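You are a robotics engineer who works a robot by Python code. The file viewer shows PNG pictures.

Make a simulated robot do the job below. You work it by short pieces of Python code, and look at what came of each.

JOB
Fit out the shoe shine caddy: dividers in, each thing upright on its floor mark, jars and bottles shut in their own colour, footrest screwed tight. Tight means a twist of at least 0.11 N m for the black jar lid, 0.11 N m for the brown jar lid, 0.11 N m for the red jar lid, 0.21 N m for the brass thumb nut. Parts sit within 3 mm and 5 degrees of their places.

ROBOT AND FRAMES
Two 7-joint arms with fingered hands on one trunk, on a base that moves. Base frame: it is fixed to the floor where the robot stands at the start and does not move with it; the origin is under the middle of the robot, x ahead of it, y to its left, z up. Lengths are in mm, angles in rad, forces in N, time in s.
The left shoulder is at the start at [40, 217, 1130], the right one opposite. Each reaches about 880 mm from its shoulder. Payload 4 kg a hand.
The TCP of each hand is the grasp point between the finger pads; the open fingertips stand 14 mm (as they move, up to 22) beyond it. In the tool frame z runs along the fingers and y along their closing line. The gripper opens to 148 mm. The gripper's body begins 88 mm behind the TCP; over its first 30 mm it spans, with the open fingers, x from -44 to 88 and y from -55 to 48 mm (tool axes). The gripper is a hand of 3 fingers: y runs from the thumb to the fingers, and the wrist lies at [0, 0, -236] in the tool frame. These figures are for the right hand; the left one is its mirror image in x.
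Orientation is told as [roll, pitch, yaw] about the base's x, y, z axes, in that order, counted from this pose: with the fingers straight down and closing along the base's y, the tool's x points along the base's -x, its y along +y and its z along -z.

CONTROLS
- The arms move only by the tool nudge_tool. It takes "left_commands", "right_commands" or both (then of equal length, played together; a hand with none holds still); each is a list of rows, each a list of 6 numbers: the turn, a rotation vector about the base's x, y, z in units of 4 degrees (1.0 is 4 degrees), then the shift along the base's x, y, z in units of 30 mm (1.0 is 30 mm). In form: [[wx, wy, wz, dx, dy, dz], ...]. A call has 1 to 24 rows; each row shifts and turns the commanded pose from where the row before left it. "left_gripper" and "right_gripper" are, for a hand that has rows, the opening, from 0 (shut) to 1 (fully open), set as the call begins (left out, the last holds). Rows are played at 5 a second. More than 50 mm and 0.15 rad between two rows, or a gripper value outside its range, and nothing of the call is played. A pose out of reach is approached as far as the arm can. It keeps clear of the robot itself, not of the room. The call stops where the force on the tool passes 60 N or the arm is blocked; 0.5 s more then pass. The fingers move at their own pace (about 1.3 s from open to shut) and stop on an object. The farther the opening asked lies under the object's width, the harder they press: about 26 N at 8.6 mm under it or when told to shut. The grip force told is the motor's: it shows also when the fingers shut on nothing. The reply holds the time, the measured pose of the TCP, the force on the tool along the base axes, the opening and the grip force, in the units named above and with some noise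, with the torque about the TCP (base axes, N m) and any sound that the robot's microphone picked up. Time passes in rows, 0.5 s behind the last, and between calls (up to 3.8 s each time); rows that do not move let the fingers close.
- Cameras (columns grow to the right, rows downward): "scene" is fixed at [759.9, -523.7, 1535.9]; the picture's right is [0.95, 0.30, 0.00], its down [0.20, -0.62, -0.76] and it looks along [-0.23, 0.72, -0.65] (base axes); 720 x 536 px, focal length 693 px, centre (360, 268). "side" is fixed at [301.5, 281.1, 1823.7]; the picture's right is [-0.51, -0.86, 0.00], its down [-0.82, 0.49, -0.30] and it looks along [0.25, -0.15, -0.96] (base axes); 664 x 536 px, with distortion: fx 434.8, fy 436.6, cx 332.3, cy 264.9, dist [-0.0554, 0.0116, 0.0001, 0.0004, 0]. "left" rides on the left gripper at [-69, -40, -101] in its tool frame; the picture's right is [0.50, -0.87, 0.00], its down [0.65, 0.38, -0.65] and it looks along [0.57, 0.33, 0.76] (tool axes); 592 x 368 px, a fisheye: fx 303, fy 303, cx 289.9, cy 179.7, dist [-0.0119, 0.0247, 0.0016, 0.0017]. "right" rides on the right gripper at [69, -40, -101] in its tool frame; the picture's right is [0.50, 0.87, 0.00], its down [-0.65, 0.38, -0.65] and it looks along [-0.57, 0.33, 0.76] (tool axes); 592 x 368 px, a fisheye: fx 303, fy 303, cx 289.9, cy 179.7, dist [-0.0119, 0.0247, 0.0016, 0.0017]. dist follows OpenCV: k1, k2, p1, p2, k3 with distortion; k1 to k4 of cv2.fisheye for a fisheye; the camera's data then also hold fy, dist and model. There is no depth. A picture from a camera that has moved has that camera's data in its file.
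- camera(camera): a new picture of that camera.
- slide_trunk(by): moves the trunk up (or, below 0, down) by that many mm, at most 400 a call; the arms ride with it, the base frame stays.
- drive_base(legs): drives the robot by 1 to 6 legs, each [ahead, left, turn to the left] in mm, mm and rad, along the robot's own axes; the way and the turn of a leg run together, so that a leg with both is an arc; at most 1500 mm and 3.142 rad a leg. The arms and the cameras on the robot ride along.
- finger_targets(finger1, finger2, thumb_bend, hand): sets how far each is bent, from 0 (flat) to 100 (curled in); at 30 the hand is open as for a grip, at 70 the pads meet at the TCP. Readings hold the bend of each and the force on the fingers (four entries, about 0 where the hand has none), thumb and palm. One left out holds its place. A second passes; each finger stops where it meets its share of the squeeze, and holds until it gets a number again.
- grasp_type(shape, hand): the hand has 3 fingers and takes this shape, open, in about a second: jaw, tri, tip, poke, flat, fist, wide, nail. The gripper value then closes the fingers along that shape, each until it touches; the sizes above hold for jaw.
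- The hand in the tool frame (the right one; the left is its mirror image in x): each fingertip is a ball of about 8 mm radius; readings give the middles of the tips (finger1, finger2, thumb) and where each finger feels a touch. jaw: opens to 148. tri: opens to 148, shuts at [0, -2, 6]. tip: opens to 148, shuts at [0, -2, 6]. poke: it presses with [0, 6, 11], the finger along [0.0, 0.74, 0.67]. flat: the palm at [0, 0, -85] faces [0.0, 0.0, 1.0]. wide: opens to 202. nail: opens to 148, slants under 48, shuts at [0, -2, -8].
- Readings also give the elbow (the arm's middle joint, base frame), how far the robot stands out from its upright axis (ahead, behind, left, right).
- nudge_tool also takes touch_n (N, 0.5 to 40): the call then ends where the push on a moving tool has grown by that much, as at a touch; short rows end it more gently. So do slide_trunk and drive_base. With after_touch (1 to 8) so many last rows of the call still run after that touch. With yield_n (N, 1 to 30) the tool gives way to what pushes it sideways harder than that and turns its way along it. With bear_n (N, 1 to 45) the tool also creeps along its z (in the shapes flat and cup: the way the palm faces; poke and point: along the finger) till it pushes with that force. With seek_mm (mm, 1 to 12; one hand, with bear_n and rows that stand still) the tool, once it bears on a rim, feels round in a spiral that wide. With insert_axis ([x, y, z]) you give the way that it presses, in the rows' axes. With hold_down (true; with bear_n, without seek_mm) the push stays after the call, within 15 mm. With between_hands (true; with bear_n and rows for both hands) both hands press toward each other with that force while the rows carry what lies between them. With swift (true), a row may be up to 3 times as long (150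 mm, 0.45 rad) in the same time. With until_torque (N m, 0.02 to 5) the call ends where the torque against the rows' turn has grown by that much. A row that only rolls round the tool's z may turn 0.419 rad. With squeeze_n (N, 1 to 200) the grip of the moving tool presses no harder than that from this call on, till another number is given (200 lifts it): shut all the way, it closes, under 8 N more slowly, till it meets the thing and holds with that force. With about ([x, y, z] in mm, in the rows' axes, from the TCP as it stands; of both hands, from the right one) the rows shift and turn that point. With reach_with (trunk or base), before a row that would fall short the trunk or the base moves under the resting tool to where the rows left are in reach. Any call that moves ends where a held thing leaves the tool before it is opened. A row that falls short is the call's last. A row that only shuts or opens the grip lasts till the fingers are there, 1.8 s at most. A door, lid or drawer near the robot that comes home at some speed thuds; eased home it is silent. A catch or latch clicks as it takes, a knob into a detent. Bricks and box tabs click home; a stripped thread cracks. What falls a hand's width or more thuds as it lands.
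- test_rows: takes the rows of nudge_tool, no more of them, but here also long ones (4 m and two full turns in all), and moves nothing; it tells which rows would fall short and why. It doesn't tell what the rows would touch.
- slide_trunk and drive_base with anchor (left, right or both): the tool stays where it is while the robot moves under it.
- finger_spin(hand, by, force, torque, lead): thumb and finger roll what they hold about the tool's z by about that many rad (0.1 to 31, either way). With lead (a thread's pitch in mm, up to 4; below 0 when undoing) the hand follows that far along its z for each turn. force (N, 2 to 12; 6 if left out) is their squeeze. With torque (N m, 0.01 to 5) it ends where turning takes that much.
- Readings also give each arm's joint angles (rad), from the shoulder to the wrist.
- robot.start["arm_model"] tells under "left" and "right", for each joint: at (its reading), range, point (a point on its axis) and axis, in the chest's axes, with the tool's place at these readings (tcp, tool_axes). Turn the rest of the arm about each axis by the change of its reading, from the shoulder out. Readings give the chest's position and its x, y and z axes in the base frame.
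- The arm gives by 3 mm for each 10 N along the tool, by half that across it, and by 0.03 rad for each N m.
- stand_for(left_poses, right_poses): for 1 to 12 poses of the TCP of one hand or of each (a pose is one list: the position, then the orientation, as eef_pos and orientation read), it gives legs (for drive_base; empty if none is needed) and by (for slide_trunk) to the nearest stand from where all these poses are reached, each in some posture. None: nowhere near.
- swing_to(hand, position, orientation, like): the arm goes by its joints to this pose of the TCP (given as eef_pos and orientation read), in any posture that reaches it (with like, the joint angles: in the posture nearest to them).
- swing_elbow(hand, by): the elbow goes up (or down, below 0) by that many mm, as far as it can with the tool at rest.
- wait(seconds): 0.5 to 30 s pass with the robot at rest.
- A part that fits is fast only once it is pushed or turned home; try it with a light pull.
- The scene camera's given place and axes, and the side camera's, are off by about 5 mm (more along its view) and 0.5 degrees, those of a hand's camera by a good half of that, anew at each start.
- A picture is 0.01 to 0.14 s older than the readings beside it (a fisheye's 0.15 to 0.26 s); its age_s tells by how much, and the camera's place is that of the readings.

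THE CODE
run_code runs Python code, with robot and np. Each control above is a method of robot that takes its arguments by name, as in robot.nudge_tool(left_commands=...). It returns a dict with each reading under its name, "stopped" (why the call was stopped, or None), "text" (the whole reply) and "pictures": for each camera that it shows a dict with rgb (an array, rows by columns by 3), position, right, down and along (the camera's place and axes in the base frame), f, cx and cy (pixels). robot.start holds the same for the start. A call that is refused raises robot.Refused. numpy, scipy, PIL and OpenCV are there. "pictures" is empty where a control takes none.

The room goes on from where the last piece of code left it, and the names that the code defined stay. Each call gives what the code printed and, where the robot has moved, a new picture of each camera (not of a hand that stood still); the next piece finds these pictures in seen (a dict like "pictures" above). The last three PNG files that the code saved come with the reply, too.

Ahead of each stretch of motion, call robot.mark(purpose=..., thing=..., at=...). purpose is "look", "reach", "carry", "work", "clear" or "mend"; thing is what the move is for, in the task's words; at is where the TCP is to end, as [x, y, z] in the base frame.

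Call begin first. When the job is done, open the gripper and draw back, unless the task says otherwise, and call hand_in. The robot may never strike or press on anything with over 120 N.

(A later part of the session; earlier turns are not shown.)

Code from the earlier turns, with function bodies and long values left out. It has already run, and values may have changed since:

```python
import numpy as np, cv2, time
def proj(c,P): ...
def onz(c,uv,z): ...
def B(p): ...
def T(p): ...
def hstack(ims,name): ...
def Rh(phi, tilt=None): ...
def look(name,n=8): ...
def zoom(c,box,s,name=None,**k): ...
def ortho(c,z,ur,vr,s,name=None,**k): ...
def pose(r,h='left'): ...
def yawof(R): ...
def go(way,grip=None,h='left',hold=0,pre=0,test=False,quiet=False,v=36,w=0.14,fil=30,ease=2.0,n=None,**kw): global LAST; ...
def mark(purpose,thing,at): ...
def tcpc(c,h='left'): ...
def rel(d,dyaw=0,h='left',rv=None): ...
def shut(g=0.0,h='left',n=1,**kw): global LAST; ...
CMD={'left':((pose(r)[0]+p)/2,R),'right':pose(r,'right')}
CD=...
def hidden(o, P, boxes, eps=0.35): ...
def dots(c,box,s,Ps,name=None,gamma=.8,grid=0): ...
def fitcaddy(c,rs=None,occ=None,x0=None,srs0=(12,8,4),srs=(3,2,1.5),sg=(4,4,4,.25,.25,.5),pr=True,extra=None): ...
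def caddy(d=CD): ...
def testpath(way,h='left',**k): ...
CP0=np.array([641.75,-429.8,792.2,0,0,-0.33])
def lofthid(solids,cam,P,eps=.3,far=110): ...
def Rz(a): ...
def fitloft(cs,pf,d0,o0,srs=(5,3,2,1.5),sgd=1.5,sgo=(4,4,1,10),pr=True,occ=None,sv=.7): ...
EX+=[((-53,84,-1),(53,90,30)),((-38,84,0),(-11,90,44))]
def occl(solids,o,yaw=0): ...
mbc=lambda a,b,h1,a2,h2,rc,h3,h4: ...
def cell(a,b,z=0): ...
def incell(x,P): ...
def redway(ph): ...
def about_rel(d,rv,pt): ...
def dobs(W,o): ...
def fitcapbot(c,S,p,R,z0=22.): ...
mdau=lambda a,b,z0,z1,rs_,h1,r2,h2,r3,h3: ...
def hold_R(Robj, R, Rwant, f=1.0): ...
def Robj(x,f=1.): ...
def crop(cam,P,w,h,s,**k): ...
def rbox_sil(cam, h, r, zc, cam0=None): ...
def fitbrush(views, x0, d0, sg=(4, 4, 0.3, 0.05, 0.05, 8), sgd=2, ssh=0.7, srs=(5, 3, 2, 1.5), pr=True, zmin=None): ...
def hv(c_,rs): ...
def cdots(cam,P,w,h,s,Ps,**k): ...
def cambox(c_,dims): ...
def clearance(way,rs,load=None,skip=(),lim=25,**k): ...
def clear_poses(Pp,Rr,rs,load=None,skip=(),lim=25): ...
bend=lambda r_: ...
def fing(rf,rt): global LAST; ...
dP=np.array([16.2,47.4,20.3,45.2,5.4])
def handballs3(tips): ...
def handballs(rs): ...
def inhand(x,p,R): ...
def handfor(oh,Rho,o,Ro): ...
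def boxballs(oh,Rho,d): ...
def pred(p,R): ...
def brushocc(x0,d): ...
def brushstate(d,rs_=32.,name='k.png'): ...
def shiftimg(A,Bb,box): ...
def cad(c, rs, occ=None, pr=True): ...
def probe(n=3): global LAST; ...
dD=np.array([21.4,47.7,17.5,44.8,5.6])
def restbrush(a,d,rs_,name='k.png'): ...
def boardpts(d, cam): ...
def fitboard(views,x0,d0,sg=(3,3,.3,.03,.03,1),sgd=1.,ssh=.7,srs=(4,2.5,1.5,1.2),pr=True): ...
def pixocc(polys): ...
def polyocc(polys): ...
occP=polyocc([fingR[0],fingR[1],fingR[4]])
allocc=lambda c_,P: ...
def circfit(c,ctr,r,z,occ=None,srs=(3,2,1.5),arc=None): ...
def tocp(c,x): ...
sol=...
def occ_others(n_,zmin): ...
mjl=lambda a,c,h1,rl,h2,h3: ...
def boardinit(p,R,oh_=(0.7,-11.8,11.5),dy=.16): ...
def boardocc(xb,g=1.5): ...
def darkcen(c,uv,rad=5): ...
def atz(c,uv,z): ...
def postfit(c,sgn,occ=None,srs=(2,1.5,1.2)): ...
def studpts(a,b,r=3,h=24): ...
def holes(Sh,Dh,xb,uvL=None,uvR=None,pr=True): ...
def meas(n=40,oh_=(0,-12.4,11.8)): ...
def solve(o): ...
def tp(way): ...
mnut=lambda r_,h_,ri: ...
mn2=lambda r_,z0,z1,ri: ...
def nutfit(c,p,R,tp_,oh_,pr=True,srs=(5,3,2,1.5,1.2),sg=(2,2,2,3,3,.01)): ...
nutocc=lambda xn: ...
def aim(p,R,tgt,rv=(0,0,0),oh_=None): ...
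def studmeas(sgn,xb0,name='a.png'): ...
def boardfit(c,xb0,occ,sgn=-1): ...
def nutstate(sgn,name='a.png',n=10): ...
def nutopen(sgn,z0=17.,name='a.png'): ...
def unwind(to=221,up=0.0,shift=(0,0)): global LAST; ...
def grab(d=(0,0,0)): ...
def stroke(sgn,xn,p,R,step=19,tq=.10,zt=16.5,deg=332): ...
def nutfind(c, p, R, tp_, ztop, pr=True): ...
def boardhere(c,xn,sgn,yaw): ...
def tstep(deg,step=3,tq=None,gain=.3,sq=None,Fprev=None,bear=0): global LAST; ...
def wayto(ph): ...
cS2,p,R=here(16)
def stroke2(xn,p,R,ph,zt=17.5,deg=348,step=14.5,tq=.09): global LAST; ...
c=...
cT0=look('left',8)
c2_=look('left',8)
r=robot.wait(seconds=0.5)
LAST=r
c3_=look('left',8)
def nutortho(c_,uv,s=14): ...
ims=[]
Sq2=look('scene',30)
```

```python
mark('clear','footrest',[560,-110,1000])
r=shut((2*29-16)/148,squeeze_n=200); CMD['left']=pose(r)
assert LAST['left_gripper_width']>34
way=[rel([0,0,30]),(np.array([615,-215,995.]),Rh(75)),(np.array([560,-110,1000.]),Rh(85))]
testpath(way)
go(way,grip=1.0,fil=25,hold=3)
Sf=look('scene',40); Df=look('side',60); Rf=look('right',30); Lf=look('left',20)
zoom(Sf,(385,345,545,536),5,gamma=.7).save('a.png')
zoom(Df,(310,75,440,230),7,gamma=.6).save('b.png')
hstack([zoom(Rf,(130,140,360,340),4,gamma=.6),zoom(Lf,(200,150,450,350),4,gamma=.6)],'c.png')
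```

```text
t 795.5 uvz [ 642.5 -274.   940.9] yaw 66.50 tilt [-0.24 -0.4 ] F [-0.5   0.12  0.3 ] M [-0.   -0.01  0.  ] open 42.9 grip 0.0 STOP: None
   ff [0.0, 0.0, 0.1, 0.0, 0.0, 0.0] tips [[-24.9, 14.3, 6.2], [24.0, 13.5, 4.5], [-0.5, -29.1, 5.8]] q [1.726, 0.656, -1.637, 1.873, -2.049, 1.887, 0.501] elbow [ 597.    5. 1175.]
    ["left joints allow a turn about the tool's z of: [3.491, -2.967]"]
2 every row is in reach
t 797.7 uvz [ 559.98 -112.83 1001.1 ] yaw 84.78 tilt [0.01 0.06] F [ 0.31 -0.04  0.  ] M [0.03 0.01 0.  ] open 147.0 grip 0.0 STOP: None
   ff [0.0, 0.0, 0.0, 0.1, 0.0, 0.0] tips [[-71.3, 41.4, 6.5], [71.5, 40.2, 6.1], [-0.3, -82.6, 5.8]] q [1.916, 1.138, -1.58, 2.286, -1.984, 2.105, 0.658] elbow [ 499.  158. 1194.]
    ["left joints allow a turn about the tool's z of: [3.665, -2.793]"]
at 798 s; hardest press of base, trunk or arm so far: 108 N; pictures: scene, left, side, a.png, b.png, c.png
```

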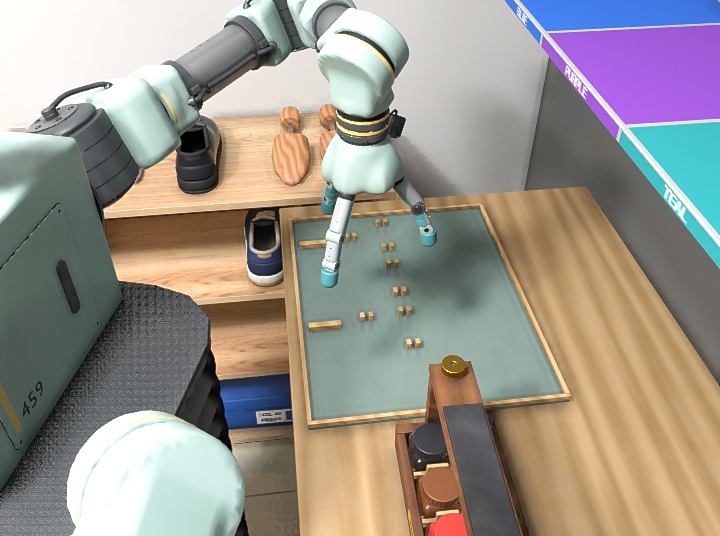

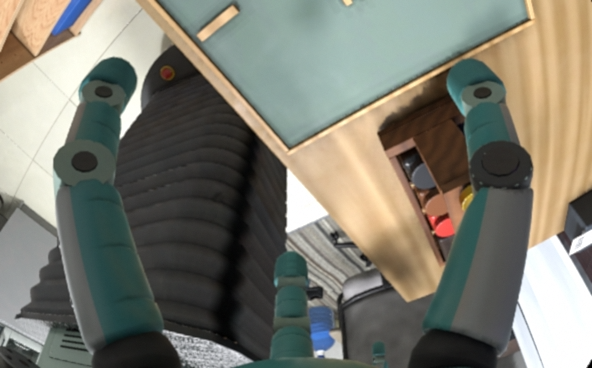

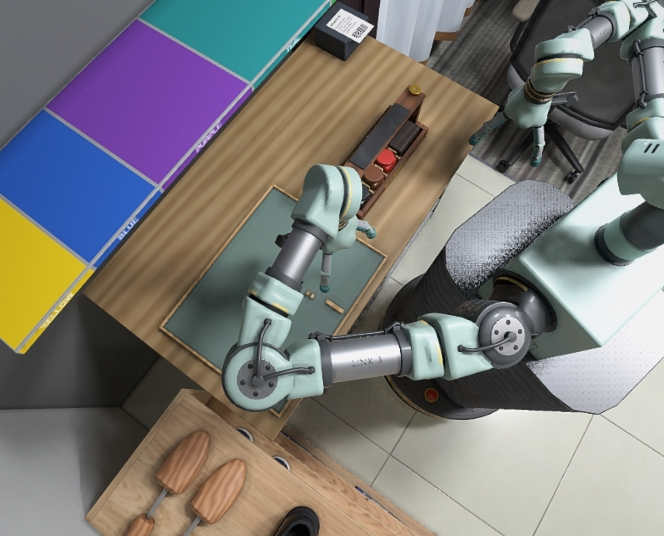

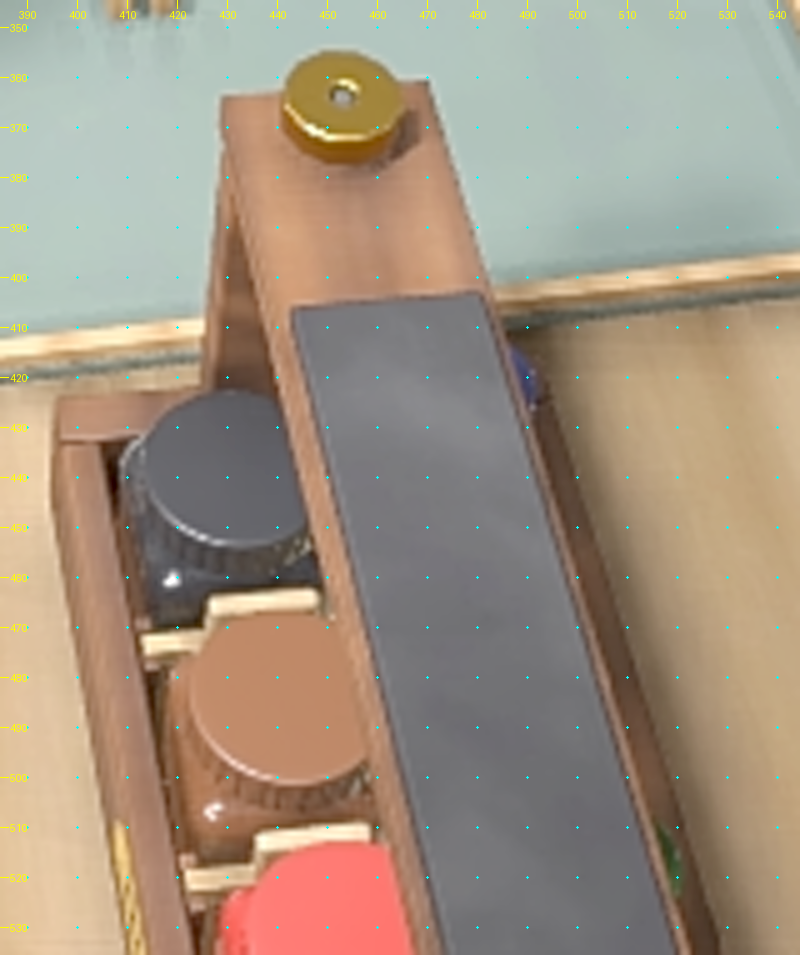

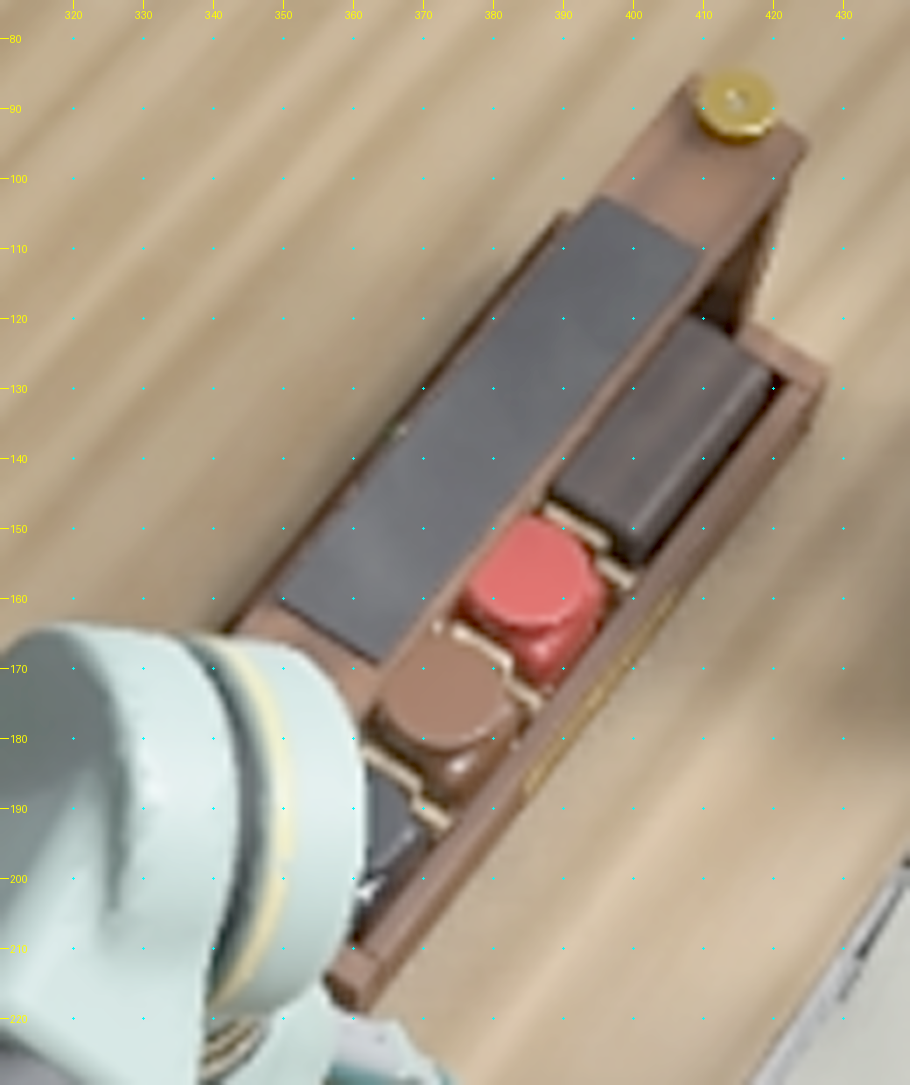

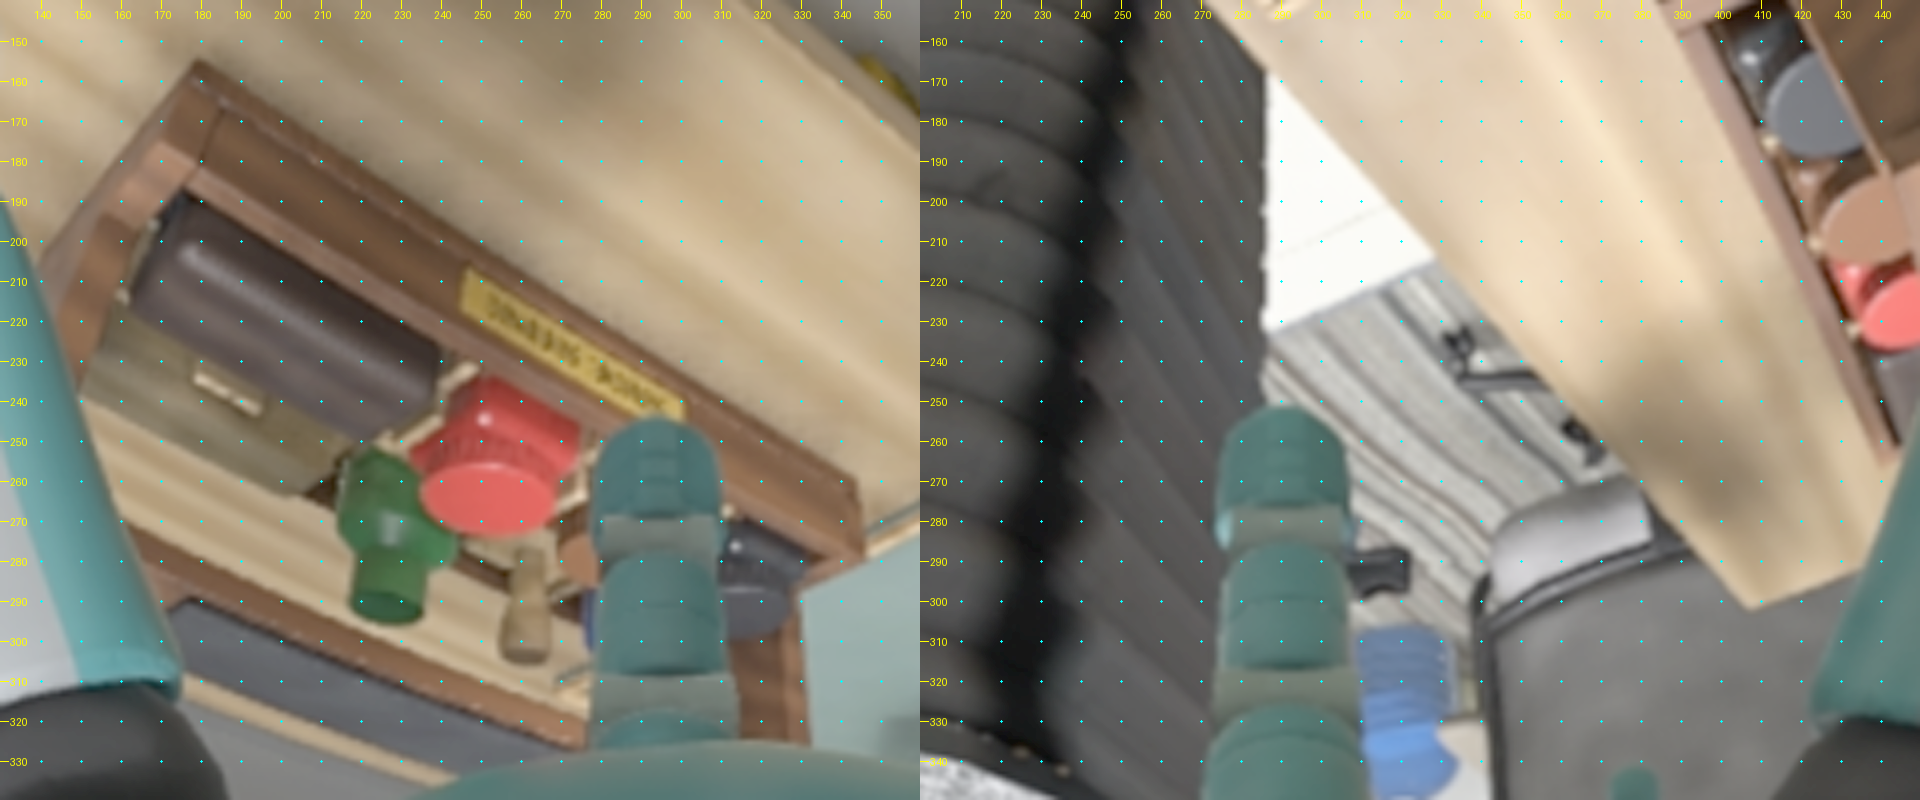

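```python
CPold=np.array(CP0,float).copy()
CP0=np.array([638.6,-429.0,792.2,0,0,-1.75])
def occ_big(solids,o,yaw,far=320):
    Rd=Rz(yaw); o=np.array(o,float); return lambda c_,P: lofthid(solids,Rd.T@(T(c_['position'])-o),(P-o)@Rd,far=far)
brd=occ_big([{'box':(26.5,167,118,135,1)}],CP0[:3],CP0[5])
its={k_:occl(m_,cell(a_,b_),CP0[5]) for k_,(m_,a_,b_) in sol.items()}
its['dark']=brushocc(np.r_[cell(-24.7,-90.5,1),0,0,CP0[5]],dD); its['pale']=brushocc(np.r_[cell(32,-90.5,1),0,0,CP0[5]],dP)
mDf=polyocc([[(300,160),(350,162),(364,180),(364,215),(380,235),(300,260)]])
views={'scene':(Sf,None),'side':(Df,mDf),'right':(Rf,occP),'hand':(cS2,hv(cS2,np.array([[-15.2,9.5,4],[17.2,10.3,5.9],[-.6,-17,6.5]]))[1])}
VV={}
for n_,(c_,m_) in views.items():
    oc=lambda cc,P,m_=m_: brd(cc,P)|np.any([q(cc,P) for q in its.values()],0)|(m_(cc,P) if m_ else False)|(P[:,2]>905)
    xx,Pc=fitcaddy(c_,None,oc,extra=EX,srs0=(3,) if n_!='side' else (1.5,),srs=(2,1.5) if n_!='side' else (1.2,1.),sg=(2,2,1.5 if n_ in('right','hand') else .4,.15,.15,.25),pr=False); print(n_,xx)
    VV[n_]=(tocp(c_,xx),m_,Pc,c_)
def occ_for(name,vn):
    m_=VV[vn][1]; c0=VV[vn][3]
    def occ(cc,P):
        o=brd(cc,P)|np.any([q(cc,P) for k_,q in its.items() if k_!=name],0)|(P[:,2]<792.2+22)
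        o|=hidden(Rz(CP0[5]).T@(T(cc['position'])-cell(0,0)),(P-cell(0,0))@Rz(CP0[5]),caddy(CD)[1]+EX)
        if m_ is not None and vn!='hand': o|=m_(cc,P)
        uv=proj(cc,B(P)); return o|(uv[:,1]>cc['rgb'].shape[0]-4)|(uv[:,1]<3)
    return occ
keep={}
for n_,pf,d0,vs_ in (('black',mjl,[23.17,7.38,42.3,22.5,44,55.1],('scene','hand')),('brown',mjl,[23.17,7.38,42.3,22.5,44,55.1],('scene','side','hand')),('red',mjl,[23.17,7.38,42.3,22.5,44,55.1],('scene','side','right','hand')),('green',mbc,[19.2,23.9,49.7,10.6,60.1,14,59.9,78],('right',)),('dauber',mdau,[16.8,21.5,20,28,6.7,48.3,10,57.4,10,73.],('right',))):
    _,a_,b_=sol[n_]
    for vn in vs_:
        o4,d4,PP=fitloft([(VV[vn][0],None)],pf,np.array(d0,float),np.r_[cell(a_,b_,0.2 if n_ in('green','dauber') else 0),CP0[5]],srs=(2,1.5,1.2) if vn!='hand' else (4,2.5,1.5),sgd=.1,sgo=(3,3,.05,3),pr=False,occ=occ_for(n_,vn),sv=.02)
        print(n_,vn,(incell(np.array(CP0),o4)-[a_,b_,0])[:2].round(1),'yaw',(o4[3]-CP0[5]).round(1),len(PP[0])); keep.setdefault(vn,[]).append(PP[0])
for n_,a_,d_,vs_ in (('dark',-24.47,dD,('right','side')),('pale',30.64,dP,('right',))):
    for vn in vs_:
        x3,PP=fitbrush([(VV[vn][0],occ_for(n_,vn))],np.r_[cell(a_+(1 if n_=='pale' else 0),-90.5,1),0,0,CP0[5]],d_,sgd=.3,ssh=[.05],sg=(2.5,3,.3,.3,.3,1.5),srs=(1.8,1.5,1.2) if vn=='right' else (1.3,1.),zmin=30,pr=False)
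        print(n_,vn,(incell(np.array(CP0),x3)-[a_,-91.35,0])[:2].round(1),'yaw',(x3[5]-CP0[5]).round(1),len(PP[0])); keep[vn].append(PP[0])
dots(VV['right'][0],(135,150,350,330),6,[np.vstack(keep['right'])],gamma=.55).save('a.png')
dots(VV['hand'][0],(0,0,330,110),4,[np.vstack(keep['hand'])],gamma=.6).save('b.png')
```

```text
scene [ 639.8  -428.81  792.63   -0.01   -0.04   -1.63]
side [ 639.6  -429.51  792.34    0.02   -0.08   -1.33]
right [ 638.11 -429.51  793.44   -0.03   -0.05   -1.9 ]
hand [ 639.69 -429.33  790.73    0.02    0.03   -1.81]
black scene [-1.4 -2.1] yaw 2.2 64
black hand [-1.1 -1.3] yaw -9.3 65
brown scene [-0.4 -2.1] yaw 0.6 63
brown side [-2.4 -4.7] yaw -1.0 72
brown hand [ 0.1 -1.5] yaw 3.8 46
red scene [1.7 0.6] yaw 2.2 21
red side [1.7 1.6] yaw -0.5 65
red right [0.4 0.1] yaw -1.1 90
red hand [1.1 0.9] yaw 0.0 44
green right [-0.8 -0.9] yaw -1.4 128
dauber right [-0.8  1.4] yaw 2.4 174
dark right [-1.3  1.1] yaw 0.1 58
dark side [-0.1  0.8] yaw -0.1 15
pale right [0.9 2.4] yaw 1.3 49
at 798 s; hardest press of base, trunk or arm so far: 108 N; pictures: a.png, b.png
```

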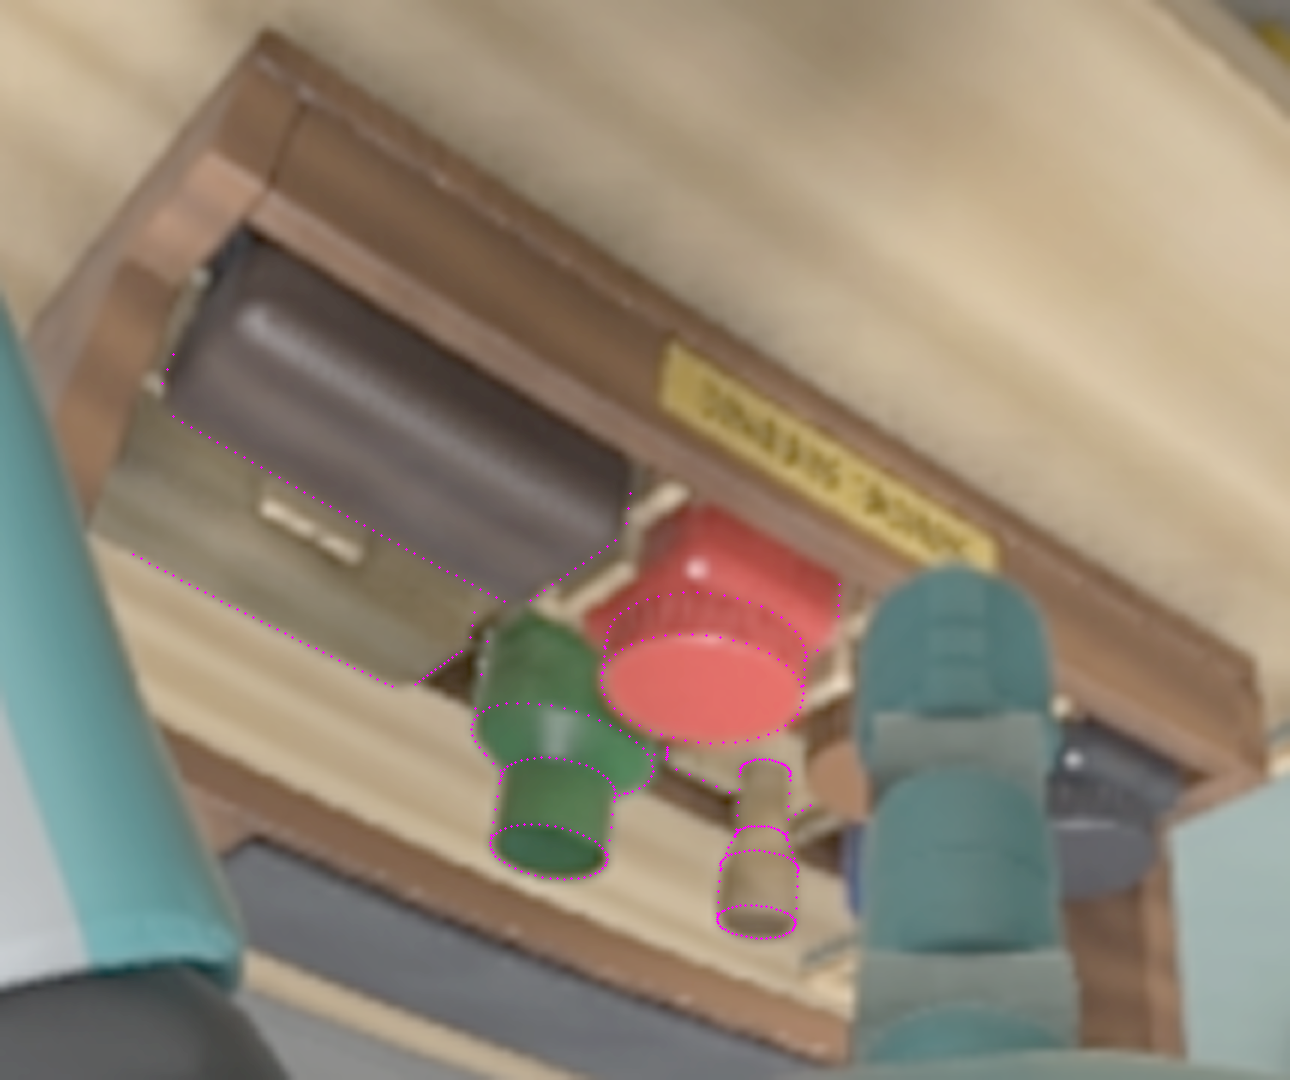

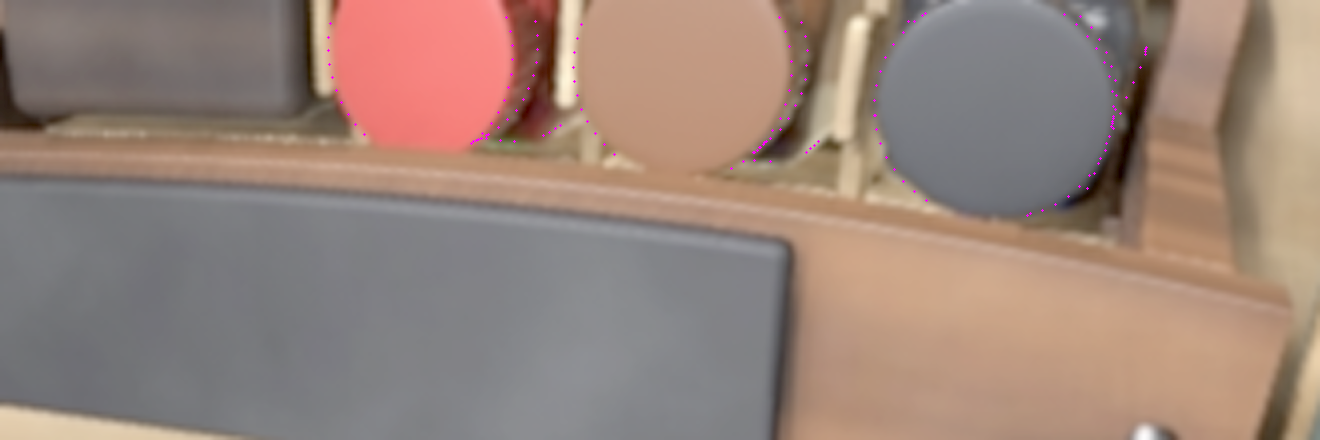

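```python
cJ=c; tpJ=np.array([[-21.1,12.2,6.2],[21.1,12.5,5.9],[0.1,-24.8,5.3]]); print(yawof(tcpc(cJ)[1]))
mJ=hv(cJ,tpJ)[1]
oc=lambda cc,P: brd(cc,P)|np.any([q(cc,P) for q in its.values()],0)|mJ(cc,P)|(P[:,2]>905)
xx,Pc=fitcaddy(cJ,None,oc,extra=EX,srs0=(4,),srs=(2,1.5),sg=(2,2,1.5,.15,.15,.25))
VV['hand']=(tocp(cJ,xx),mJ,Pc,cJ); PPs=[]
for n_ in ('black','brown','red'):
    _,a_,b_=sol[n_]
    o4,d4,PP=fitloft([(VV['hand'][0],None),(VV['scene'][0],None)],mjl,np.array([23.17,7.38,42.3,22.5,44,55.1]),np.r_[cell(a_,b_,0),CP0[5]],srs=(3,2,1.5),sgd=.1,sgo=(3,3,.05,3),pr=False,occ=occ_for(n_,'hand'),sv=.2)
    print(n_,(incell(np.array(CP0),o4)-[a_,b_,0])[:2].round(1),'yaw',(o4[3]-CP0[5]).round(1),[len(q) for q in PP]); PPs.append(PP[0])
dots(VV['hand'][0],(0,0,330,110),5,[np.vstack(PPs)],gamma=.5).save('a.png')
ortho(VV['hand'][0],830,(570,660),(-470,-270),7,gamma=.5).save('b.png')
```

```text
-144.85622285472894
edges [117] median px 0.24
caddy [ 639.12 -428.29  791.9    -0.07    0.19   -1.6 ] sd [0.1  0.1  0.28 0.09 0.13 0.05]
black [-1.3 -1.5] yaw 0.7 [91, 66]
brown [-0.8 -1.7] yaw -2.4 [92, 64]
red [1.4 1.5] yaw 0.2 [94, 23]
at 798 s; hardest press of base, trunk or arm so far: 108 N; pictures: a.png, b.png
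```

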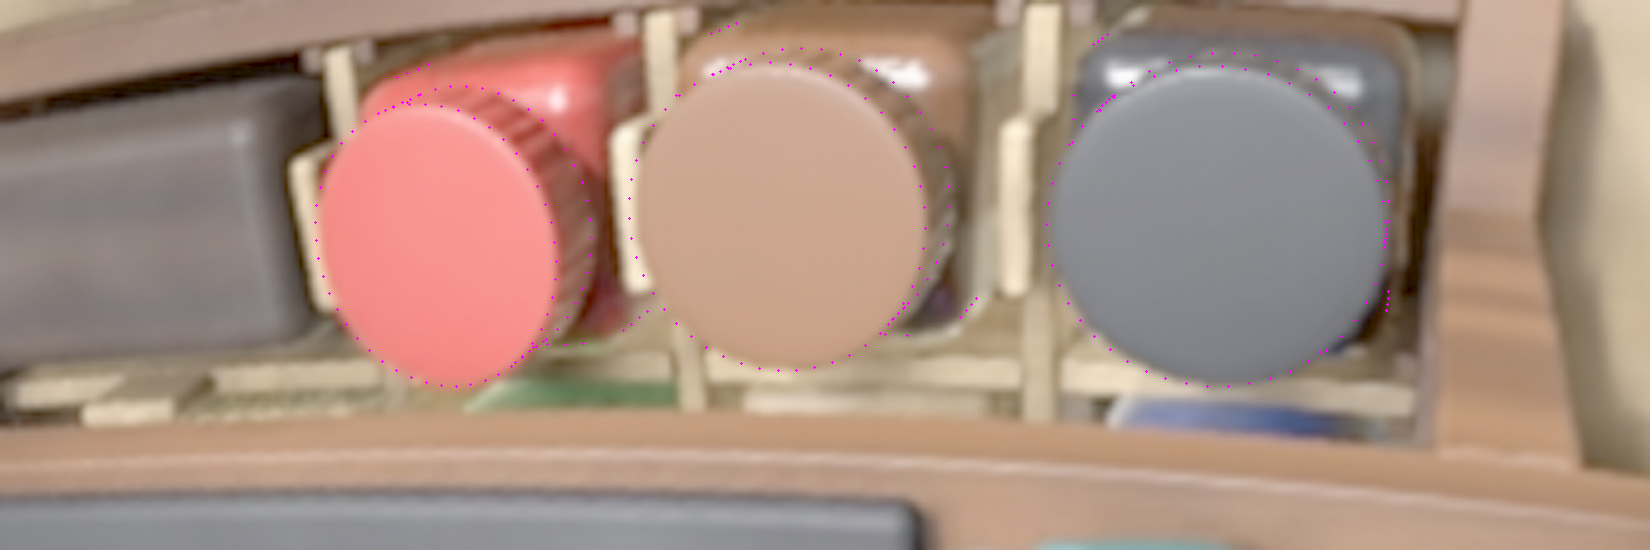

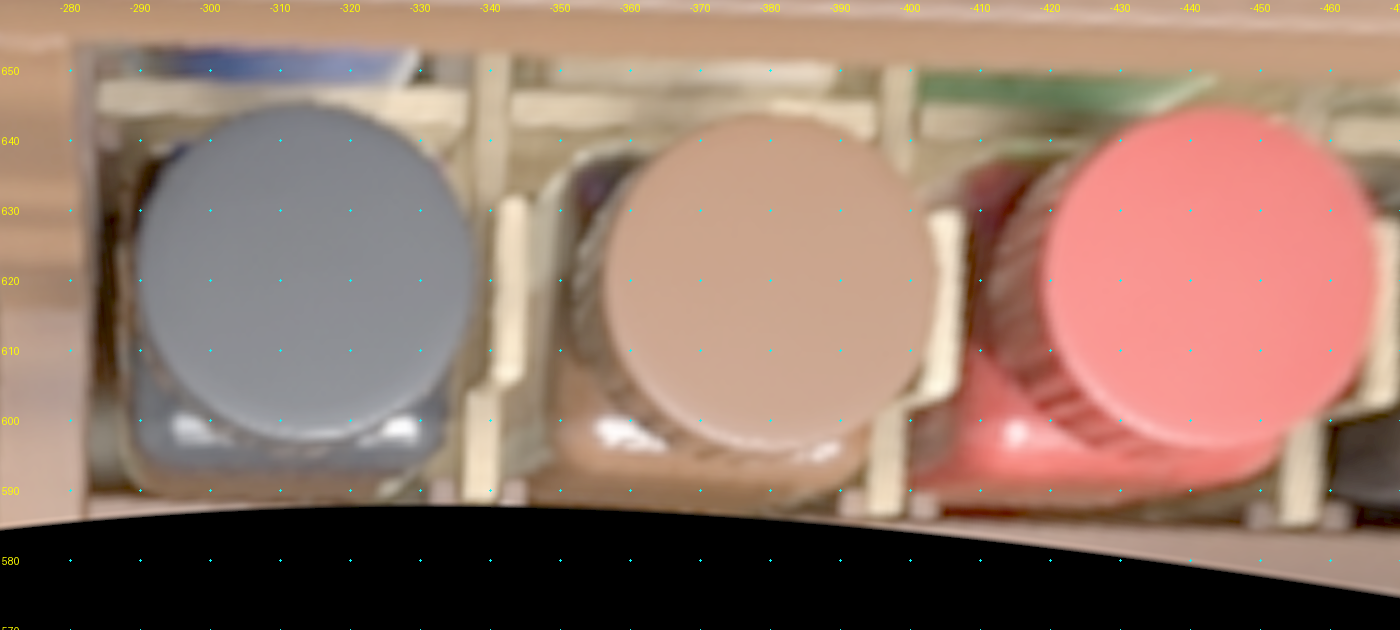

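Request:
hand_in()

```text
Handed in.
```

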